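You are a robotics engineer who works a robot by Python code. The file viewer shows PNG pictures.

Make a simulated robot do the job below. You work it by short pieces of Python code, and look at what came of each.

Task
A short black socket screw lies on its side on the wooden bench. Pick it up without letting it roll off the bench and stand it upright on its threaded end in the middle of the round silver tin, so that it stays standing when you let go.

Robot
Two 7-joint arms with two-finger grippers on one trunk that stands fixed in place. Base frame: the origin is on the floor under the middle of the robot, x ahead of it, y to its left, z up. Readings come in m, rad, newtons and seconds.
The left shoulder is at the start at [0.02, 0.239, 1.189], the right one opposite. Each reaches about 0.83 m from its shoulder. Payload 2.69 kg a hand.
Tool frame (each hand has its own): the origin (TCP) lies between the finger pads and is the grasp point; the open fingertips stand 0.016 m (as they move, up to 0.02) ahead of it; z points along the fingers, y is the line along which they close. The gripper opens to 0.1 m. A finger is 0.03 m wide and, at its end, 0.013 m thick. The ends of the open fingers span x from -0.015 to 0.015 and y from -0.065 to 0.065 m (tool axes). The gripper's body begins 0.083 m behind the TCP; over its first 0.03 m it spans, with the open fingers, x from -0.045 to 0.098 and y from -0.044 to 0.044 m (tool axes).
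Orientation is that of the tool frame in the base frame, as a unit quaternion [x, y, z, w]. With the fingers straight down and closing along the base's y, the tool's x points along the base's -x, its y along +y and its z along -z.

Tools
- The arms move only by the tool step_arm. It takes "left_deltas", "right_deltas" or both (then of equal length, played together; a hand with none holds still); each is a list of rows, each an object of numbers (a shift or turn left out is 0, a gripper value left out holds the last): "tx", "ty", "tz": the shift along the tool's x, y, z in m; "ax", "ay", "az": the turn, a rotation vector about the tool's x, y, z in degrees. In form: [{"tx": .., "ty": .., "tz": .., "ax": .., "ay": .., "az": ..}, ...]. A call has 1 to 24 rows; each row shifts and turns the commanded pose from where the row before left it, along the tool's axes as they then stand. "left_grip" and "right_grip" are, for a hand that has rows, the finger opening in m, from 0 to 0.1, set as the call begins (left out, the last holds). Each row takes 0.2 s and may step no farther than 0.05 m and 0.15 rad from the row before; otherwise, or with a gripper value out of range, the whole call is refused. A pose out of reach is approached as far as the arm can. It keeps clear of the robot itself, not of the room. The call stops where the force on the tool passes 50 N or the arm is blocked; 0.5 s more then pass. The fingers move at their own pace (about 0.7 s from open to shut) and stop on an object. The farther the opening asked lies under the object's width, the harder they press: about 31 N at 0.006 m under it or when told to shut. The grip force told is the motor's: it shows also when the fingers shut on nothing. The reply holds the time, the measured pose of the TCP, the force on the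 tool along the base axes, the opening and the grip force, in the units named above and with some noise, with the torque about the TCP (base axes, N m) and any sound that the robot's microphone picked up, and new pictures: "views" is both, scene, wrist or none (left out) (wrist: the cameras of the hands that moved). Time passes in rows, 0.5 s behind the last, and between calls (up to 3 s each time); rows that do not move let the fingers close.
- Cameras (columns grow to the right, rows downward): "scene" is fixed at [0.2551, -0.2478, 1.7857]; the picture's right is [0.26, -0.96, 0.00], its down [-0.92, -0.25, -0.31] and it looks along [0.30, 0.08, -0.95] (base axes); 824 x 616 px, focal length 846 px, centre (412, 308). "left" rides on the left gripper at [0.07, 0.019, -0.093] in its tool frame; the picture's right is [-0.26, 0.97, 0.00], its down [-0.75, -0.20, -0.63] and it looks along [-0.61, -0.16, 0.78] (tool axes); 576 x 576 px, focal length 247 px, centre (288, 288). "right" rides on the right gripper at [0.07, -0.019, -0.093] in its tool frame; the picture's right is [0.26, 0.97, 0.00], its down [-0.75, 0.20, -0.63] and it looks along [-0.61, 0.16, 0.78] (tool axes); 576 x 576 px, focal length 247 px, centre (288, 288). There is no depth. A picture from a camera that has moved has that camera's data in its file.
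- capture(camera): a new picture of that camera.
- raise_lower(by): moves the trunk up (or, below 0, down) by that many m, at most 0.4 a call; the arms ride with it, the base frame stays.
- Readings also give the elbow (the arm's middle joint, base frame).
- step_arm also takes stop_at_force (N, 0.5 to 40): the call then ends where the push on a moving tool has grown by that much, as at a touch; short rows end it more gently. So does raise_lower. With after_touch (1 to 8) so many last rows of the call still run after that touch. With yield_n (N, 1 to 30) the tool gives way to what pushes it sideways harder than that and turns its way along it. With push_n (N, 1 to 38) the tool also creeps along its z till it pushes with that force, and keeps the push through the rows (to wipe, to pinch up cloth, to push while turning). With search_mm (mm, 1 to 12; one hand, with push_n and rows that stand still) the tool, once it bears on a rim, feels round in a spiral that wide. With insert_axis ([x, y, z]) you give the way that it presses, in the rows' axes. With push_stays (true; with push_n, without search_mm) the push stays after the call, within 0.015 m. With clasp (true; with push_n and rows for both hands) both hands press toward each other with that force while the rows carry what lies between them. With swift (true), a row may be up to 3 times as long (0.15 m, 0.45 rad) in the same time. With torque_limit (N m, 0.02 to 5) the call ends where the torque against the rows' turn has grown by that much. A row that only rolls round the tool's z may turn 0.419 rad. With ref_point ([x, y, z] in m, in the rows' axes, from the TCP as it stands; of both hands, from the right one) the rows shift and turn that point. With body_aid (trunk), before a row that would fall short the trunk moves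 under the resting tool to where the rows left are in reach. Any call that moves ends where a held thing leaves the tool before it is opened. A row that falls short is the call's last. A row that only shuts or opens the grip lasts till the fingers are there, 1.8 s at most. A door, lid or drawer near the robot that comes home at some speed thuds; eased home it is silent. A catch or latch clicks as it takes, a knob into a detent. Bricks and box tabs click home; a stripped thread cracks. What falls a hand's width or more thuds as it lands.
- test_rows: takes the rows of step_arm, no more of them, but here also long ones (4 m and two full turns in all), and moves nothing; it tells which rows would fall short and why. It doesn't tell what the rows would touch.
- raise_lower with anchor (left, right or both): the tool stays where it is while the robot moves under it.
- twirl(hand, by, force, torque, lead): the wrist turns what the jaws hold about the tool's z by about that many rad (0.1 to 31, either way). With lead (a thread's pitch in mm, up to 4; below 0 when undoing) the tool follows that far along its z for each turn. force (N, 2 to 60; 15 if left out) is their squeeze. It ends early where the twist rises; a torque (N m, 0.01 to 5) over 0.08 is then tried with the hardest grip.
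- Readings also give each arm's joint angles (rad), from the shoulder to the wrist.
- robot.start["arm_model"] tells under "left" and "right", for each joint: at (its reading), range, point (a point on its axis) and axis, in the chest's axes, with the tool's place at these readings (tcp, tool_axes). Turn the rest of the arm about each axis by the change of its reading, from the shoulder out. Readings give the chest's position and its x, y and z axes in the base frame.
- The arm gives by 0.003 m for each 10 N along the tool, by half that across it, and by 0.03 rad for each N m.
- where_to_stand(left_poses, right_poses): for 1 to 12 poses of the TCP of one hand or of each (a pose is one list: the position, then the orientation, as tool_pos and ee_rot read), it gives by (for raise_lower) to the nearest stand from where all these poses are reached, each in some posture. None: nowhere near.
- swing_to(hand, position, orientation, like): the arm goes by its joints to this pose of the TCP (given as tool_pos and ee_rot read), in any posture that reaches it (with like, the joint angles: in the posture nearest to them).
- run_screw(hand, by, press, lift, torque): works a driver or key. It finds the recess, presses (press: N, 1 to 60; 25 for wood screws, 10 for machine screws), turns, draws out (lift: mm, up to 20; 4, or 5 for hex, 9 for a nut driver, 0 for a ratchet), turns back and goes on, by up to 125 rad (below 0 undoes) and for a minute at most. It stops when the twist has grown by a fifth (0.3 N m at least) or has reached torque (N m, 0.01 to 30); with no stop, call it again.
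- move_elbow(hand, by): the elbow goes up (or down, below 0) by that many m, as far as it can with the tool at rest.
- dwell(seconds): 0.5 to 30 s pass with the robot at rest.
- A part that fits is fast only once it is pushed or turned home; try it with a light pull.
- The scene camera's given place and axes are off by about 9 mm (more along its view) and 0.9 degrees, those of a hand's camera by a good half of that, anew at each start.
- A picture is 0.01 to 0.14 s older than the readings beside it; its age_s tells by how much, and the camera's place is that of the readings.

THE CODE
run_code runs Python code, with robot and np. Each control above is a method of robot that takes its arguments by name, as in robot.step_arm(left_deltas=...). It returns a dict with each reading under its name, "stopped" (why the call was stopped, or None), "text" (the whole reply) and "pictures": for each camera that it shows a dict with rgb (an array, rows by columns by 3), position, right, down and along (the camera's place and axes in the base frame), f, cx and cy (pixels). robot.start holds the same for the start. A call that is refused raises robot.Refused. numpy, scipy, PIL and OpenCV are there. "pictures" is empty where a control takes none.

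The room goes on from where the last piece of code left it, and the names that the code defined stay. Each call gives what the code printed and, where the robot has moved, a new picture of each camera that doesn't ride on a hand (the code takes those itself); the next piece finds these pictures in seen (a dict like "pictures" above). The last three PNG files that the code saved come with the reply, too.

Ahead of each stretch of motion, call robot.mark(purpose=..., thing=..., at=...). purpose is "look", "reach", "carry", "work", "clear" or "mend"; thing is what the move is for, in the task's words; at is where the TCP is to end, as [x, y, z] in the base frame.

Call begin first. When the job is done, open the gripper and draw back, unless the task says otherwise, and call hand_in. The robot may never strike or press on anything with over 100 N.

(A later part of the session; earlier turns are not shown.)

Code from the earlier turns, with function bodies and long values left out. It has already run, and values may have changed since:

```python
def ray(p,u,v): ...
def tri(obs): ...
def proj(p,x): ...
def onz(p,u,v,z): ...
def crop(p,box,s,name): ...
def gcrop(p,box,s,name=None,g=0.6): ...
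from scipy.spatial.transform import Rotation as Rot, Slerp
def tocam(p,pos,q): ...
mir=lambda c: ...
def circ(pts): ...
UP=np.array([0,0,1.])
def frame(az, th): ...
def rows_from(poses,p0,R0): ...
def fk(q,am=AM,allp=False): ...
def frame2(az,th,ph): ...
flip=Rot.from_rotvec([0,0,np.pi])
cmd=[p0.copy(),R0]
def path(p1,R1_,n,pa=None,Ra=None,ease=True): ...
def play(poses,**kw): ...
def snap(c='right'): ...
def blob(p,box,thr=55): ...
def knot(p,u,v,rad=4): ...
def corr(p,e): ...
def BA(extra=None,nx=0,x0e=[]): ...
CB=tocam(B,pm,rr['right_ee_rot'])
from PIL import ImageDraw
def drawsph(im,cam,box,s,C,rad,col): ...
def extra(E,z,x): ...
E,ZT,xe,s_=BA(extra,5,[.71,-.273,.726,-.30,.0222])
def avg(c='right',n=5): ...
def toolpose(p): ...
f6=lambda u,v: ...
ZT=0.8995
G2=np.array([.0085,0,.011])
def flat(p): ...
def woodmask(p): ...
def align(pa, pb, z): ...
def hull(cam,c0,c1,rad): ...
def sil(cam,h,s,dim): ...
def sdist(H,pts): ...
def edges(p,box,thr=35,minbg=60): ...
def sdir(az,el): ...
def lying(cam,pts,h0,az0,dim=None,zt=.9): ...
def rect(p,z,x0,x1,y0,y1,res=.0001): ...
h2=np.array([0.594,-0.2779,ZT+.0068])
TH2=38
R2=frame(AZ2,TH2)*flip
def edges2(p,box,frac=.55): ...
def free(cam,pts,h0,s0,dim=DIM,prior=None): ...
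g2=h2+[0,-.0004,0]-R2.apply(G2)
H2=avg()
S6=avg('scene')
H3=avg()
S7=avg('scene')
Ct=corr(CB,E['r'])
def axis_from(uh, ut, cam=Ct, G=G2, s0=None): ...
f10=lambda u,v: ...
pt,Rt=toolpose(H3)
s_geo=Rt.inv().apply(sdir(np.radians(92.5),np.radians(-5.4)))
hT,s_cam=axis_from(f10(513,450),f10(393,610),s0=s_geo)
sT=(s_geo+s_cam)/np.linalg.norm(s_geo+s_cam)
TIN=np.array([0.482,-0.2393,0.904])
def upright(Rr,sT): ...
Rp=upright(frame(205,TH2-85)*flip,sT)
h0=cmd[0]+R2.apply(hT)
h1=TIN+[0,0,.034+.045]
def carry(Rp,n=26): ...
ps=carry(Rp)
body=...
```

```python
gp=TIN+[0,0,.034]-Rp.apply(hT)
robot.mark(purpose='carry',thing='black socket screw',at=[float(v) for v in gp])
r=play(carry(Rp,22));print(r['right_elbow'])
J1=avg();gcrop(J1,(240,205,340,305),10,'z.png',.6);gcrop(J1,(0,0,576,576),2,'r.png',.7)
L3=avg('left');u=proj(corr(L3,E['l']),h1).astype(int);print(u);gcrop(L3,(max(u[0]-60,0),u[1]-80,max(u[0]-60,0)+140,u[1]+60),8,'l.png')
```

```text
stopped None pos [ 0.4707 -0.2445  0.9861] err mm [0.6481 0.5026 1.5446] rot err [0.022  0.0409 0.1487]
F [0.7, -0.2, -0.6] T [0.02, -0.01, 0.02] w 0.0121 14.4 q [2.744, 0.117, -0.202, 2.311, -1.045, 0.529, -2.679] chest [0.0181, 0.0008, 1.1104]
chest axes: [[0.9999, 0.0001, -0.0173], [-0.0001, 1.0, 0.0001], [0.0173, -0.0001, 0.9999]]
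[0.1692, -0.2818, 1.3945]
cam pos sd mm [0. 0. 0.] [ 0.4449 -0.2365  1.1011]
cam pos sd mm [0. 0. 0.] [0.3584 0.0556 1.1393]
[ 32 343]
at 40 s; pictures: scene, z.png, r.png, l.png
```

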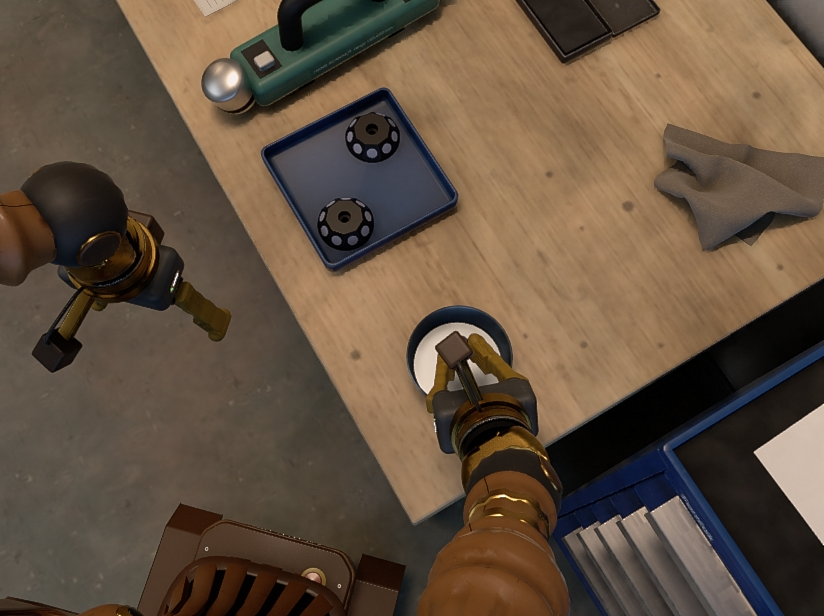

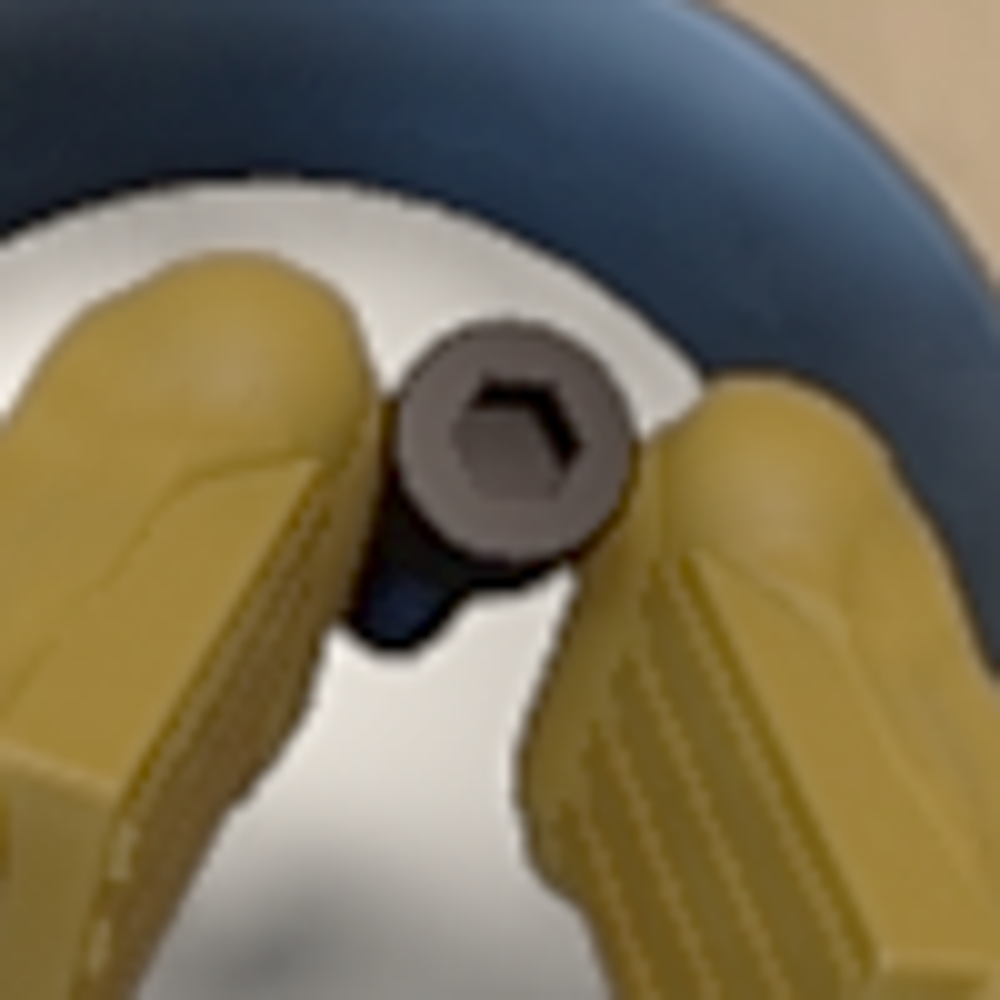

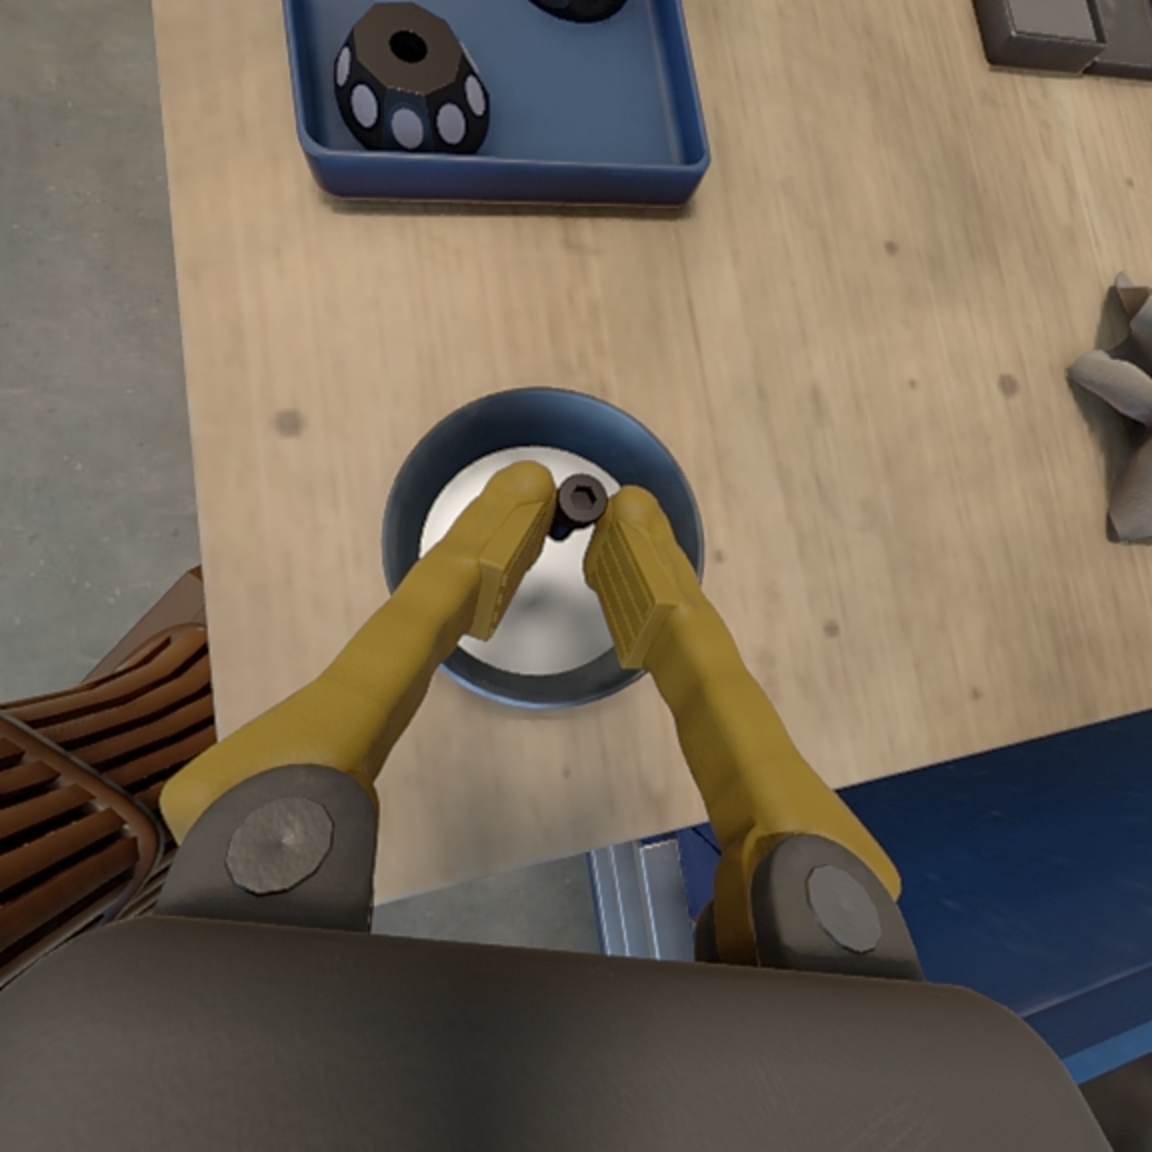

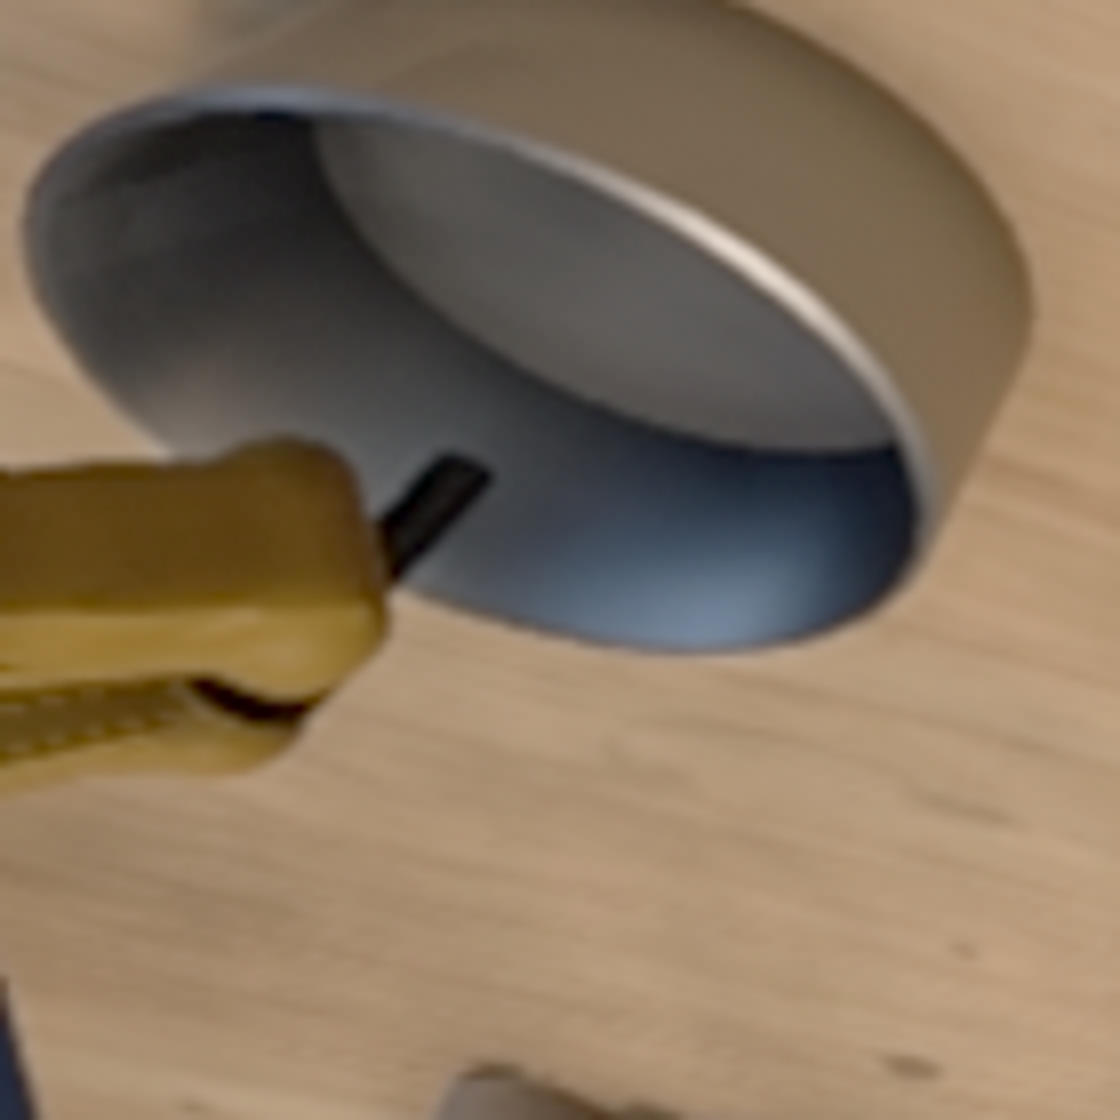

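```python
pt,Rt=toolpose(J1);J1c=corr(J1,E['r'])
hT2,s2=axis_from(f10(514,444),f10(395,604),s0=sT);sw=Rt.apply(s2)
print('tilt deg',np.degrees(sw[:2]),'head',pt+Rt.apply(hT2),'tip',pt+Rt.apply(hT2+s2*.034))
rimJ=np.array([(540,386),(460,407),(405,463),(382,540),(470,691),(545,709),(620,691),(705,548),(684,465),(625,408)])/2
floJ=np.array([(535,446),(480,459),(440,494),(420,545),(500,670),(540,676),(590,661),(590,461)])/2
for z in[.939,.9415,.944]: print('rim',z,circ(np.array([onz(J1c,*u,z) for u in rimJ])))
for z in[.902,.904,.906]: print('floor',z,circ(np.array([onz(J1c,*u,z) for u in floJ])))
Lc=corr(L3,E['l']);hw=pt+Rt.apply(hT2)
box=(10,305,80,365);im=gcrop(L3,box,16);d=ImageDraw.Draw(im)
for hh in sil(Lc,hw,-UP,[.0065,.008,.0036,.03]):
    q=(hh.points[np.r_[hh.vertices,hh.vertices[0]]]-box[:2])*16;d.line([tuple(x) for x in q],fill='red')
im.save('l.png')
box=(260,225,320,285);im=gcrop(J1,box,16);d=ImageDraw.Draw(im)
for hh in sil(J1c,hw,-UP,[.0064,.008,.0035,.03]):
    q=(hh.points[np.r_[hh.vertices,hh.vertices[0]]]-box[:2])*16;d.line([tuple(x) for x in q],fill='red')
im.save('z.png')
```

```text
tilt deg [ 0.0456 -0.4926] head [ 0.483  -0.2394  0.9852] tip [ 0.4831 -0.2397  0.9512]
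rim 0.939 [ 0.4825 -0.2408  0.0562  0.0005]
rim 0.9415 [ 0.4818 -0.2408  0.0553  0.0004]
rim 0.944 [ 0.4812 -0.2407  0.0545  0.0004]
floor 0.902 [ 0.4819 -0.2404  0.0481  0.0002]
floor 0.904 [ 0.4815 -0.2404  0.0477  0.0002]
floor 0.906 [ 0.4811 -0.2403  0.0472  0.0002]
at 40 s; pictures: l.png, z.png
```

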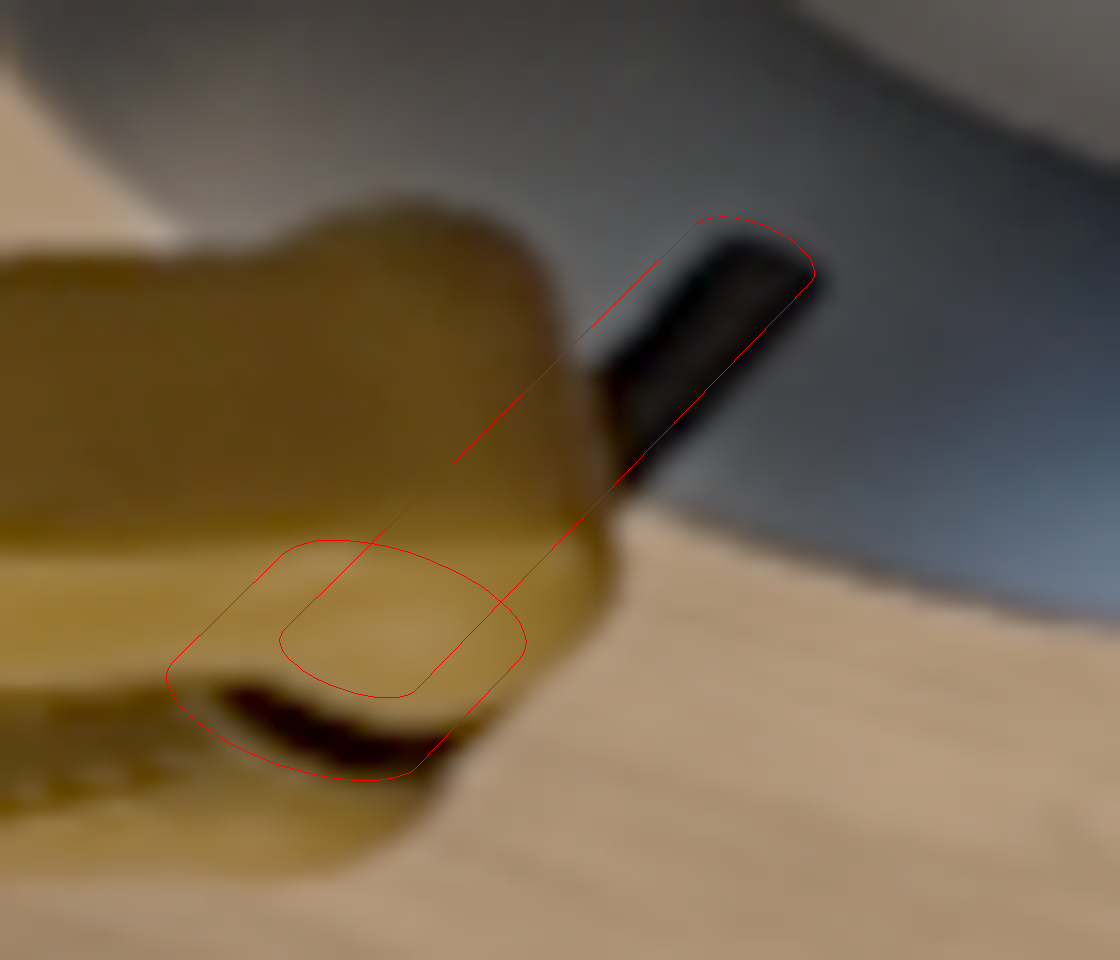

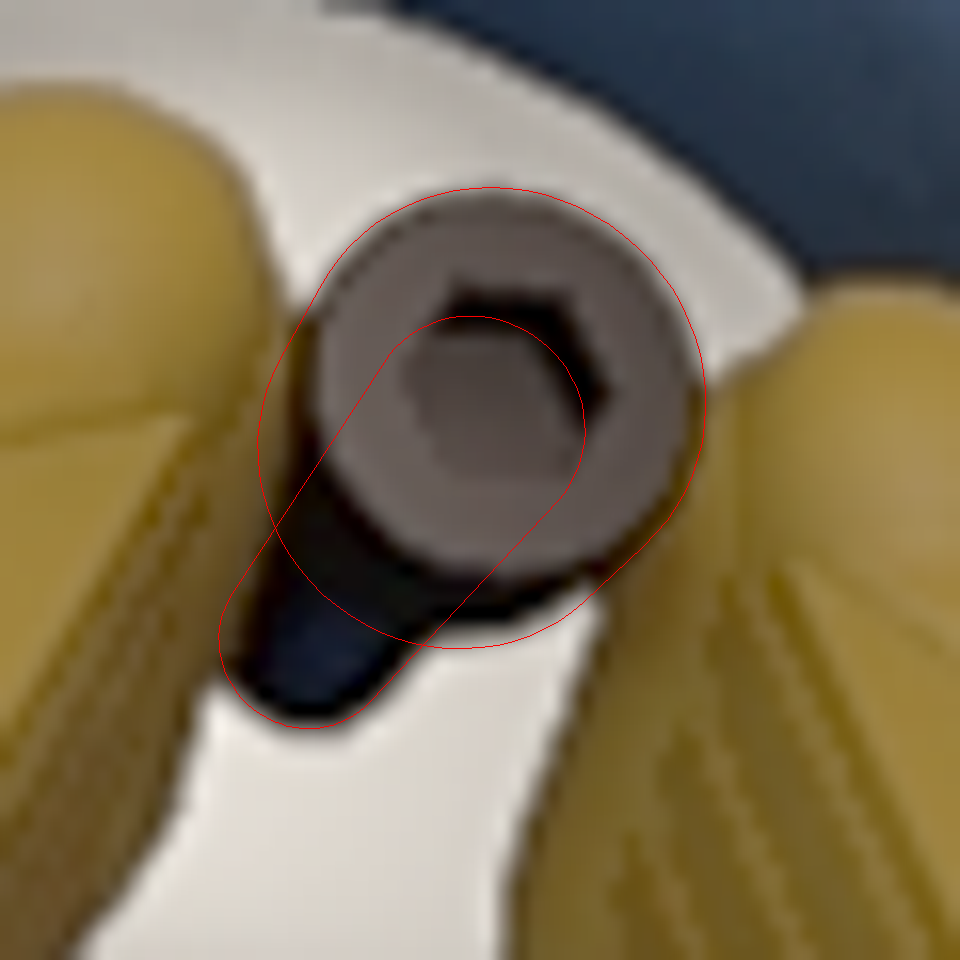

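```python
base=cmd[0]+[-.0013,-.0008,0]
zs=[.010,.022,.032,.036,.038,.0395]+list(.0395+.0007*np.arange(1,19))
r=play([(base-[0,0,z],Rp) for z in zs],stop_at_force=1.5)
J2=avg();cam,t6,Rt6=align(J1,J2,.9)
print('tip',t6+Rt6.apply(hT2+s2*.034),'tilt',np.degrees(Rt6.apply(s2)[:2]))
gcrop(J2,(240,205,340,305),10,'z.png',.6);gcrop(J2,(0,0,576,576),2,'r.png',.7)
```

```text
stopped stopped in row 19 (right hand): the force on the tool changed by as much as was asked; the commanded pose now lies on the row's line, as far along as the tool got pos [ 0.469  -0.2466  0.9401] err mm [ 0.2481 -0.7974  7.6446] rot err [0.022  0.0409 0.1487]
F [-0.9, -0.2, -0.1] T [0.0, 0.01, -0.03] w 0.0121 14.1 q [2.552, -0.024, -0.283, 2.313, -0.937, 0.771, -2.721] chest [0.0179, 0.0008, 1.1106]
stopped in row 19 (right hand): the force on the tool changed by as much as was asked; the commanded pose now lies on the row's line, as far along as the tool got
cam pos sd mm [0. 0. 0.] [ 0.4436 -0.2368  1.0552]
21298 res 0.2204445278005587 seen [ 0.4691 -0.2465  0.9399] read [ 0.4697 -0.2457  0.9408] drot [ 0.1003  0.071  -0.0351]
tip [ 0.4813 -0.2409  0.9044] tilt [ 0.0431 -0.4975]
at 45 s; pictures: scene, z.png, r.png
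```

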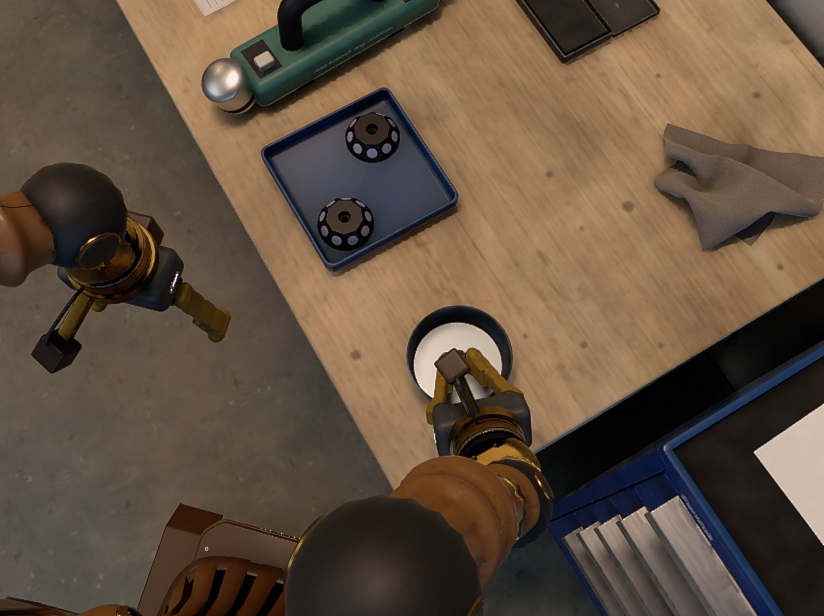

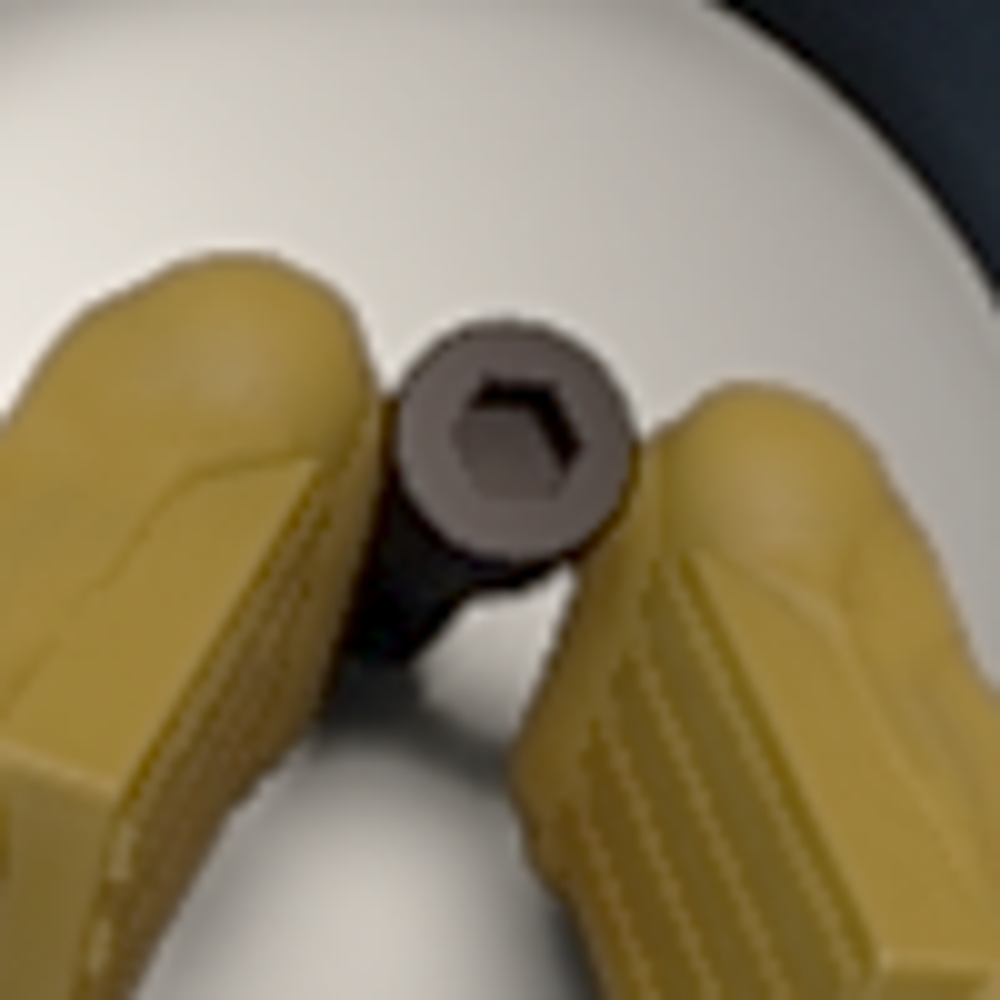

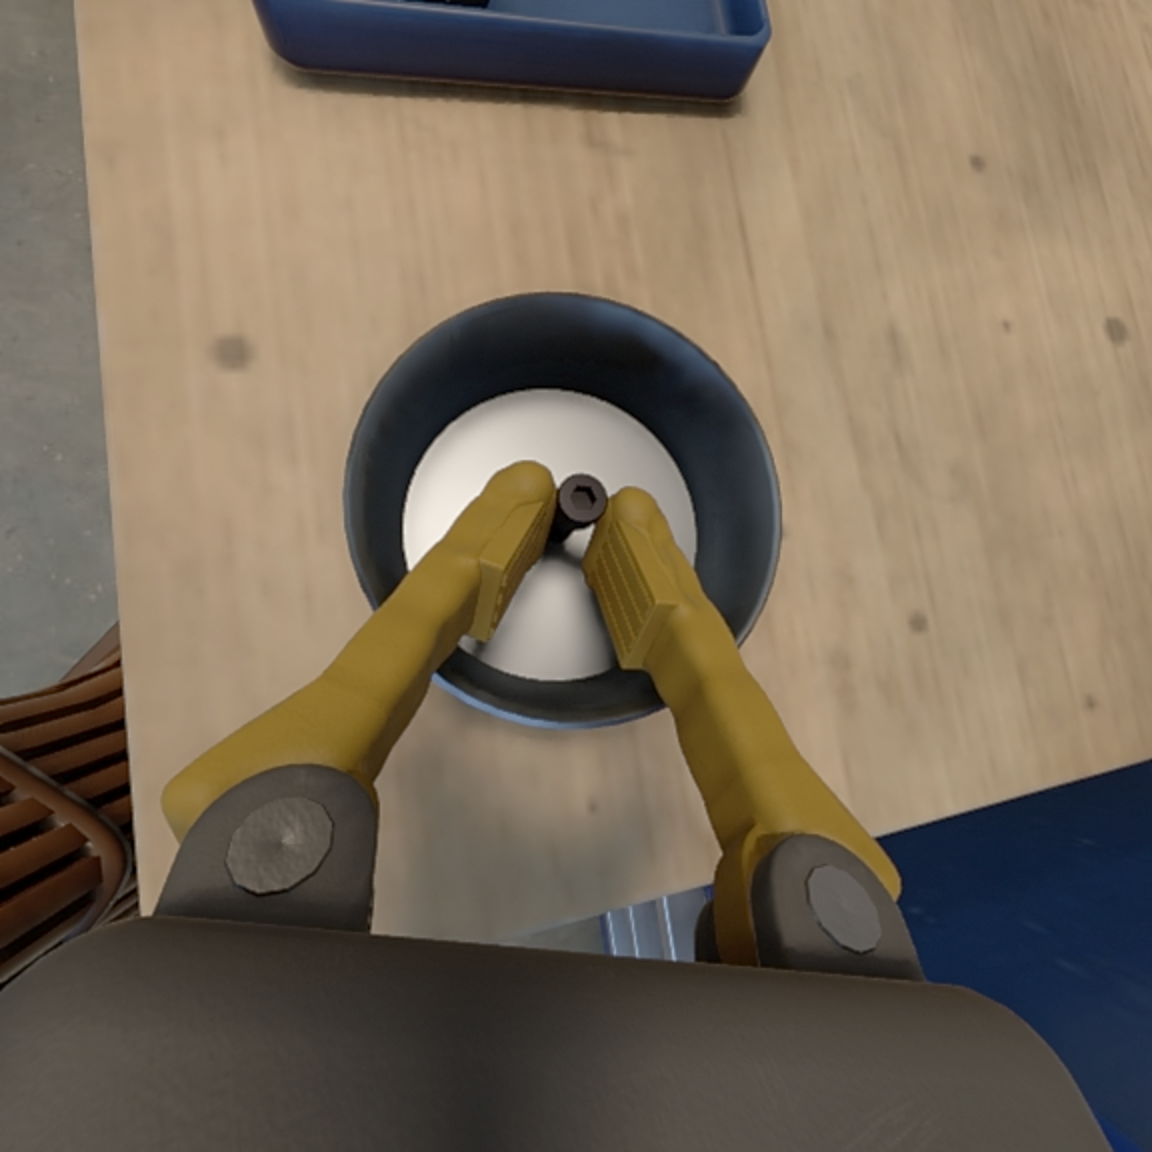

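```python
cmd[:]=[t6.copy(),Rp]
back=t6+[-.06,-.03,.13]
robot.mark(purpose='clear',thing='black socket screw',at=[float(v) for v in back])
r=play([(t6,Rp)]*2,right_grip=0.034)
J3=avg();gcrop(J3,(220,185,360,325),7,'z.png',.6)
L4=avg('left');gcrop(L4,(0,250,150,380),8,'l.png')
```

```text
stopped None pos [ 0.4674 -0.2477  0.9388] err mm [-1.7215 -1.2095 -1.1142] rot err [0.1019 0.1664 0.2029]
F [-0.7, -1.3, -0.2] T [-0.01, -0.01, 0.04] w 0.0341 0.1 q [2.548, -0.024, -0.284, 2.313, -0.935, 0.773, -2.721] chest [0.018, 0.0008, 1.1107]
chest axes: [[0.9999, 0.0, -0.0172], [0.0, 1.0, 0.0], [0.0172, 0.0, 0.9999]]
cam pos sd mm [0. 0. 0.] [ 0.4436 -0.2393  1.0531]
cam pos sd mm [0. 0. 0.] [0.3575 0.0545 1.1401]
at 46 s; pictures: scene, z.png, l.png
```

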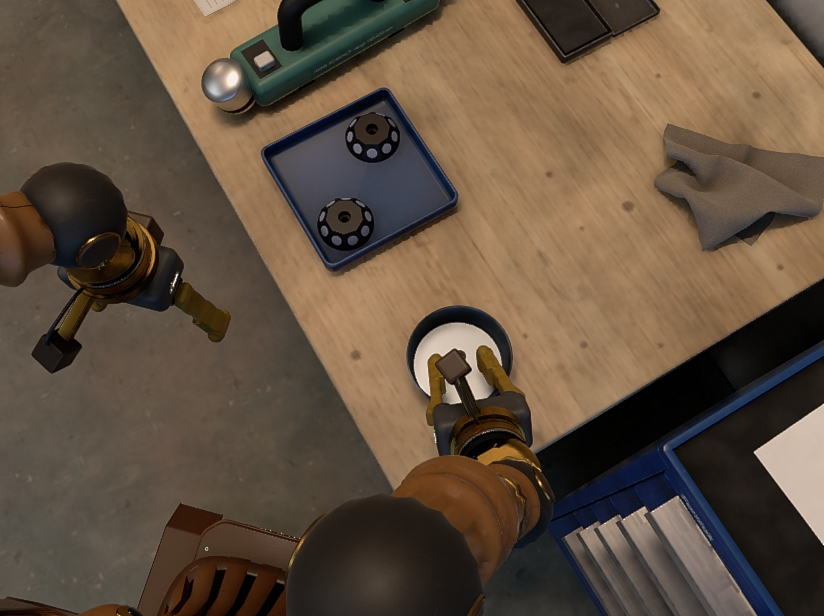

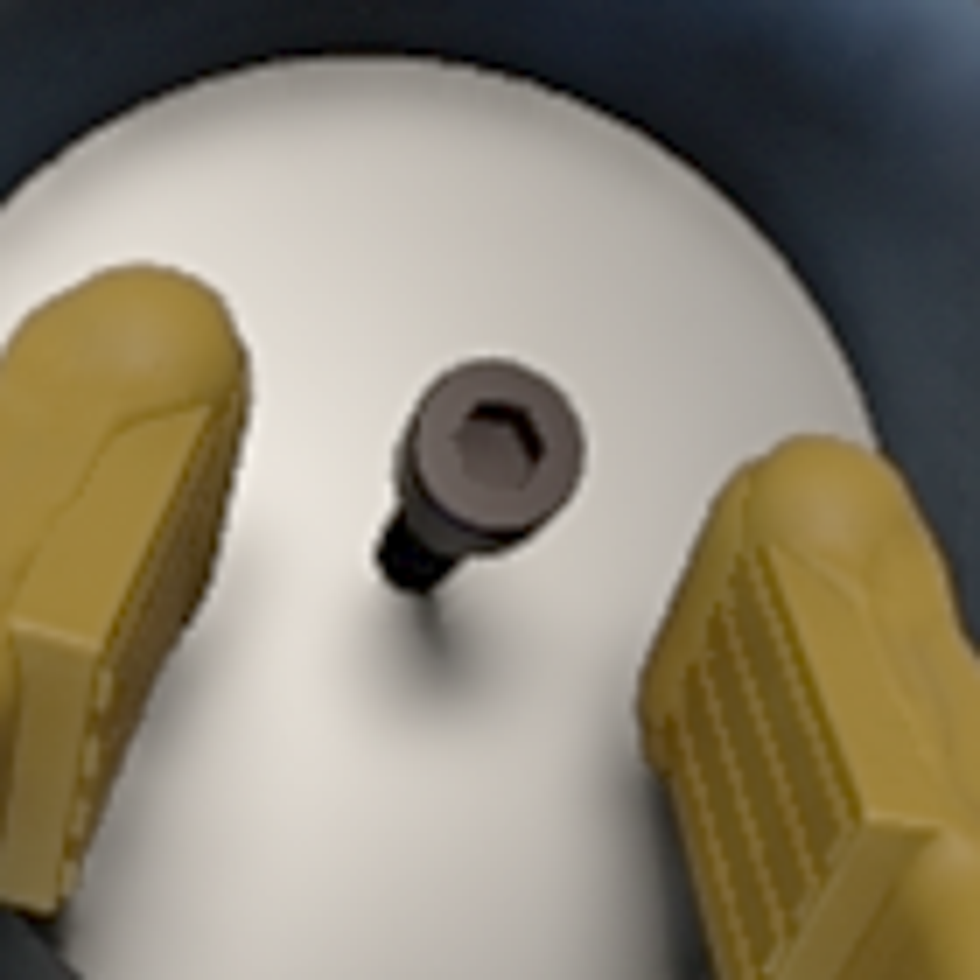

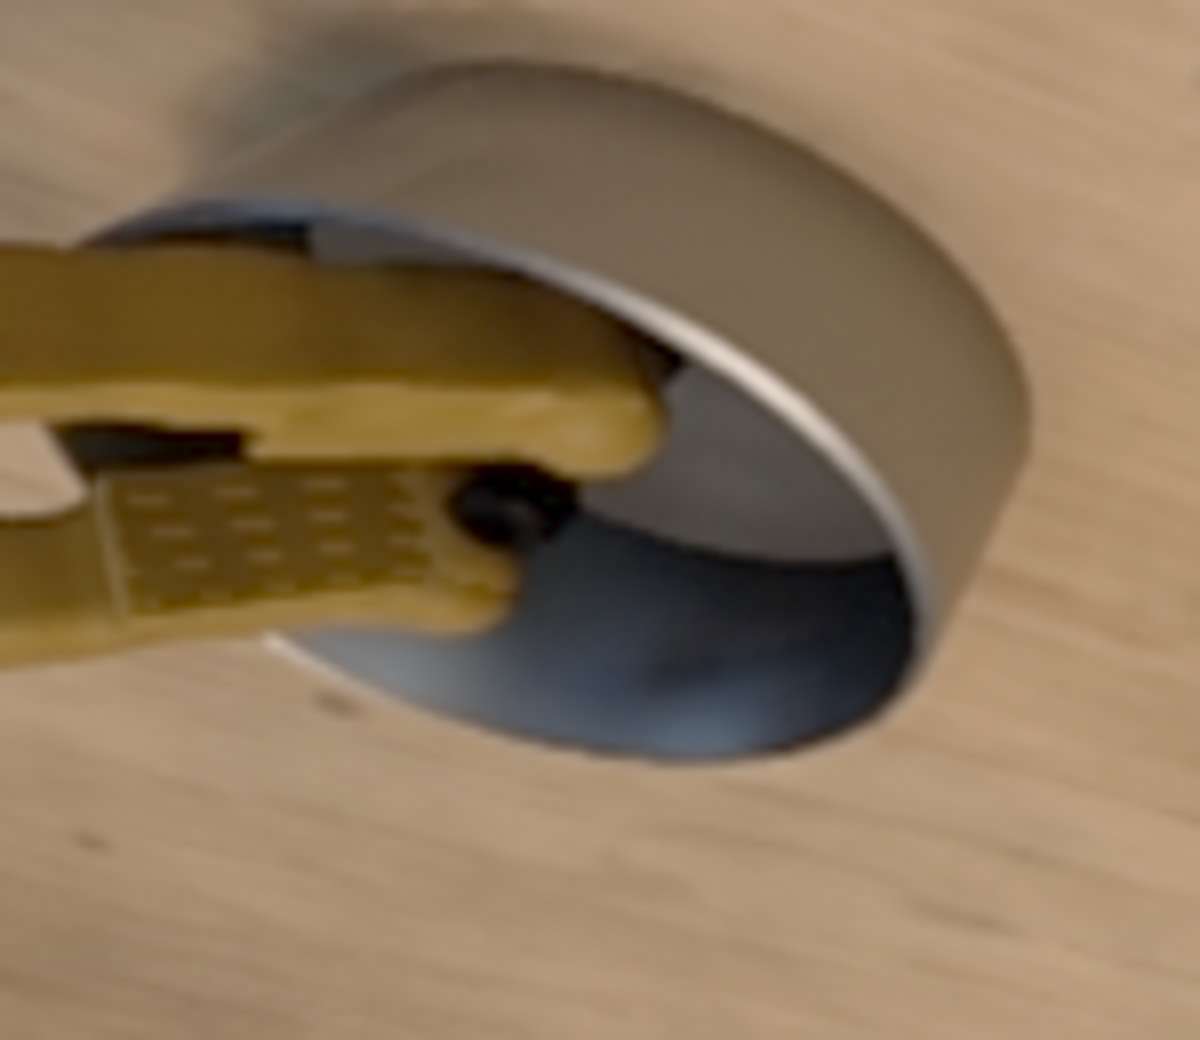

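```python
back=t6+[0.0,-.08,.15]
robot.mark(purpose='clear',thing='black socket screw',at=[float(v) for v in back])
p1=[(t6+d,Rp) for d in np.array([[-.001,-.0005,.006],[-.003,-.0015,.018],[-.005,-.0025,.036],[-.006,-.005,.058]])]
p2=path(back,Rp,5,pa=p1[-1][0],Ra=Rp)
t=robot.test_rows(right_deltas=rows_from(p1+p2,*cmd))['text'];print(t)
if 'short' not in t:
    r=play(p1+p2,right_grip=0.05)
    J4=avg();gcrop(J4,(0,0,576,576),2,'r.png',.7)
    L5=avg('left');gcrop(L5,(0,250,150,380),8,'l.png')
    S8=avg('scene');gcrop(S8,(395,295,525,425),8,'z.png',.8)
```

```text
every row is in reach
stopped None pos [ 0.4661 -0.3264  1.0875] err mm [-3.0215  0.0905 -2.4142] rot err [0.1464 0.1762 0.1002]
F [0.7, 0.7, -0.3] T [-0.01, -0.04, 0.03] w 0.0504 0.0 q [2.951, 0.065, -0.494, 2.14, -1.834, 0.689, -1.955] chest [0.018, 0.0008, 1.1103]
chest axes: [[0.9999, 0.0, -0.0172], [0.0, 1.0, 0.0], [0.0172, 0.0, 0.9999]]
cam pos sd mm [0. 0. 0.] [ 0.4405 -0.3179  1.202 ]
cam pos sd mm [0. 0. 0.] [0.3575 0.0545 1.1401]
cam pos sd mm [0. 0. 0.] [ 0.2551 -0.2478  1.7857]
at 49 s; pictures: scene, r.png, l.png, z.png
```

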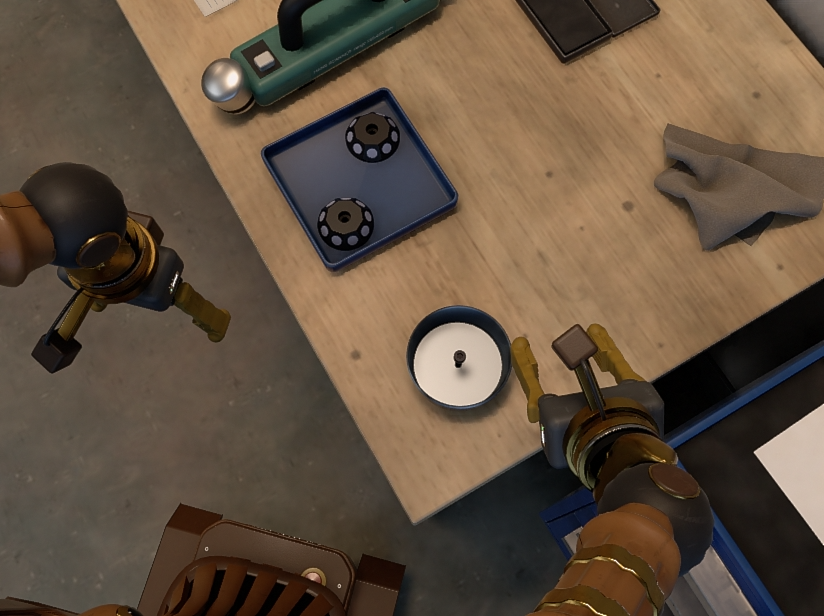

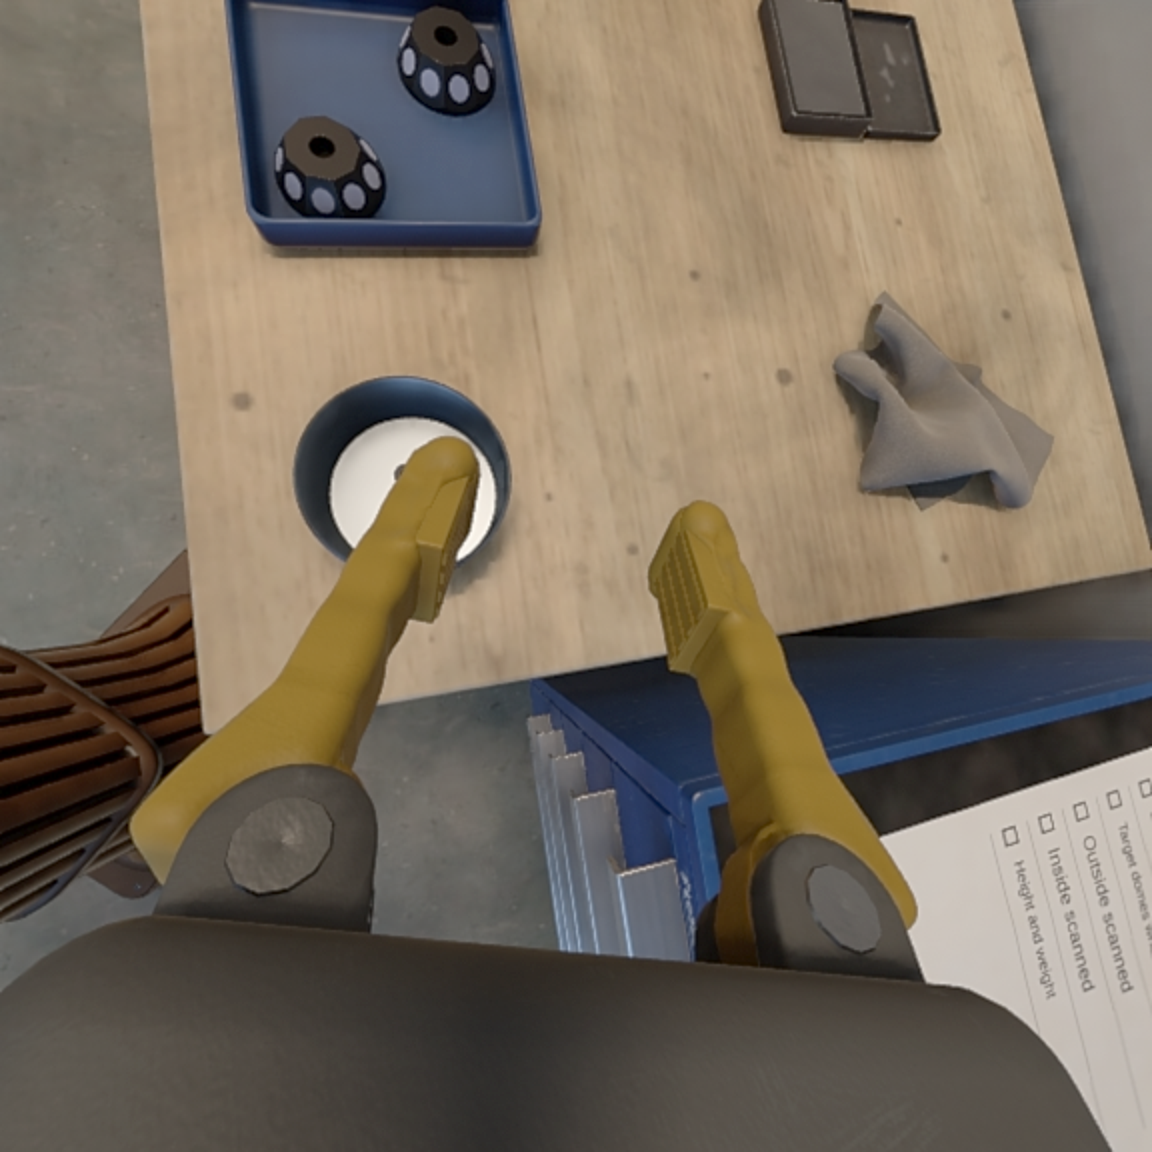

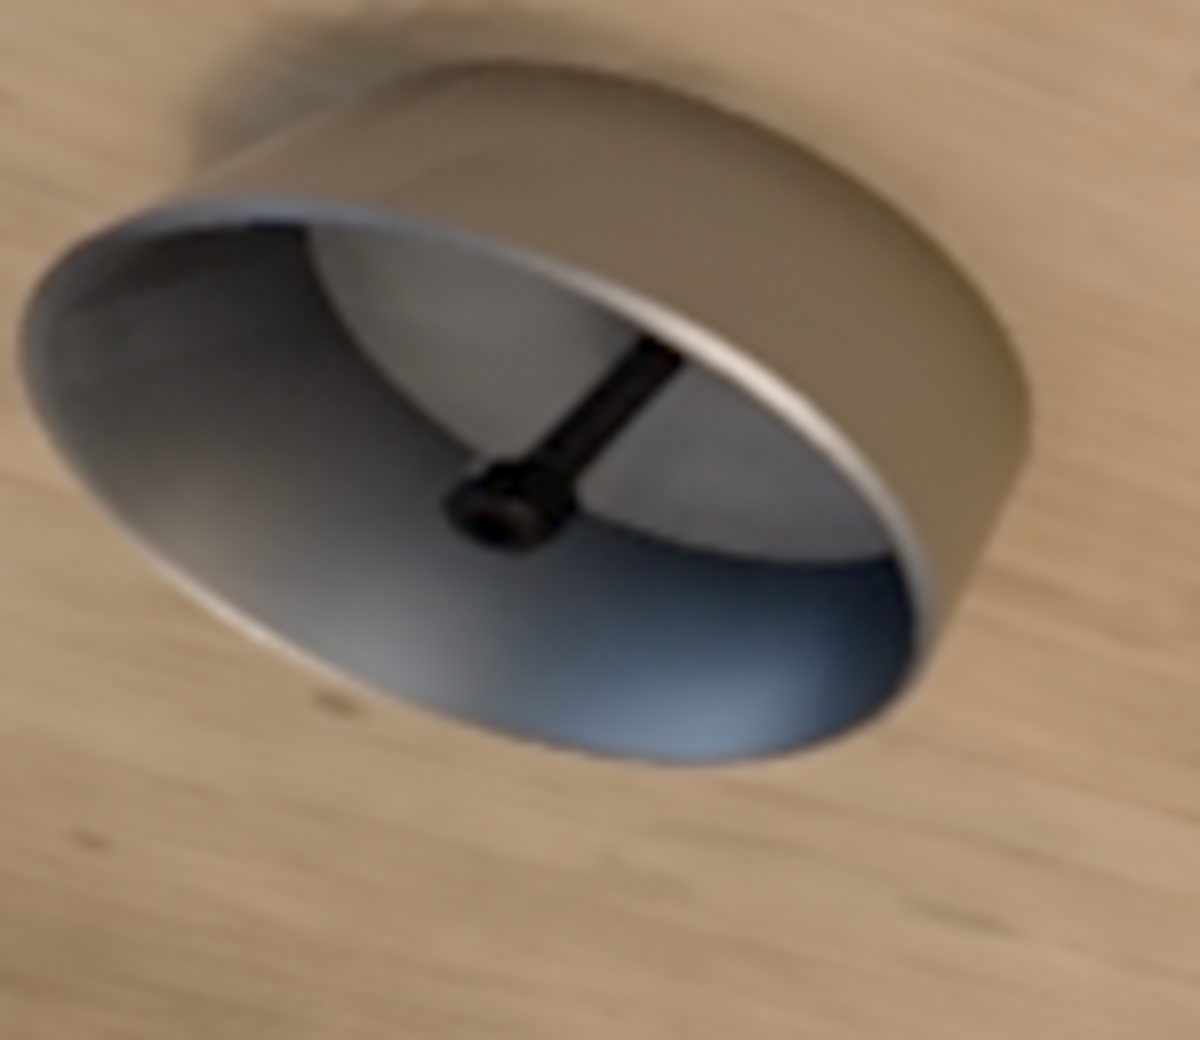

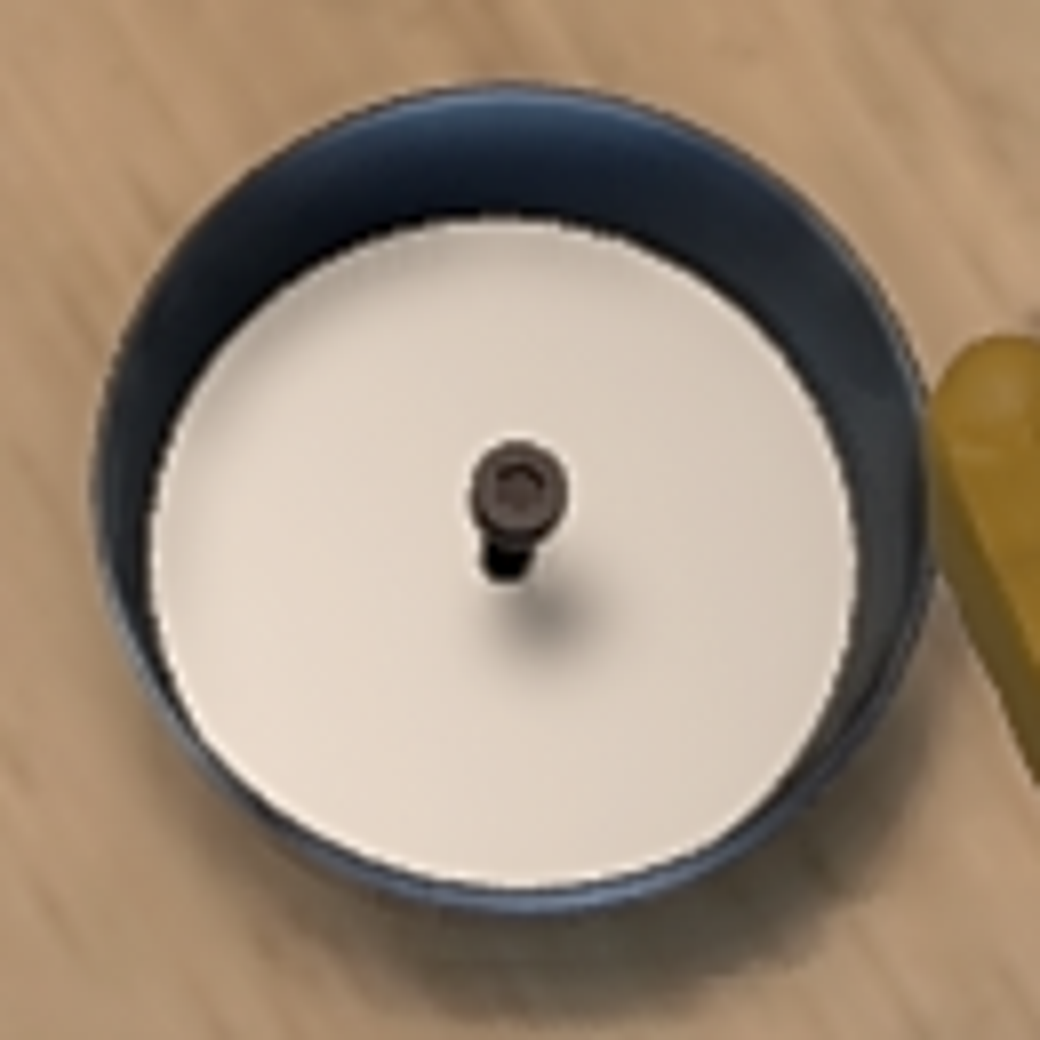

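Request:
hand_in()

```text
Handed in.
```

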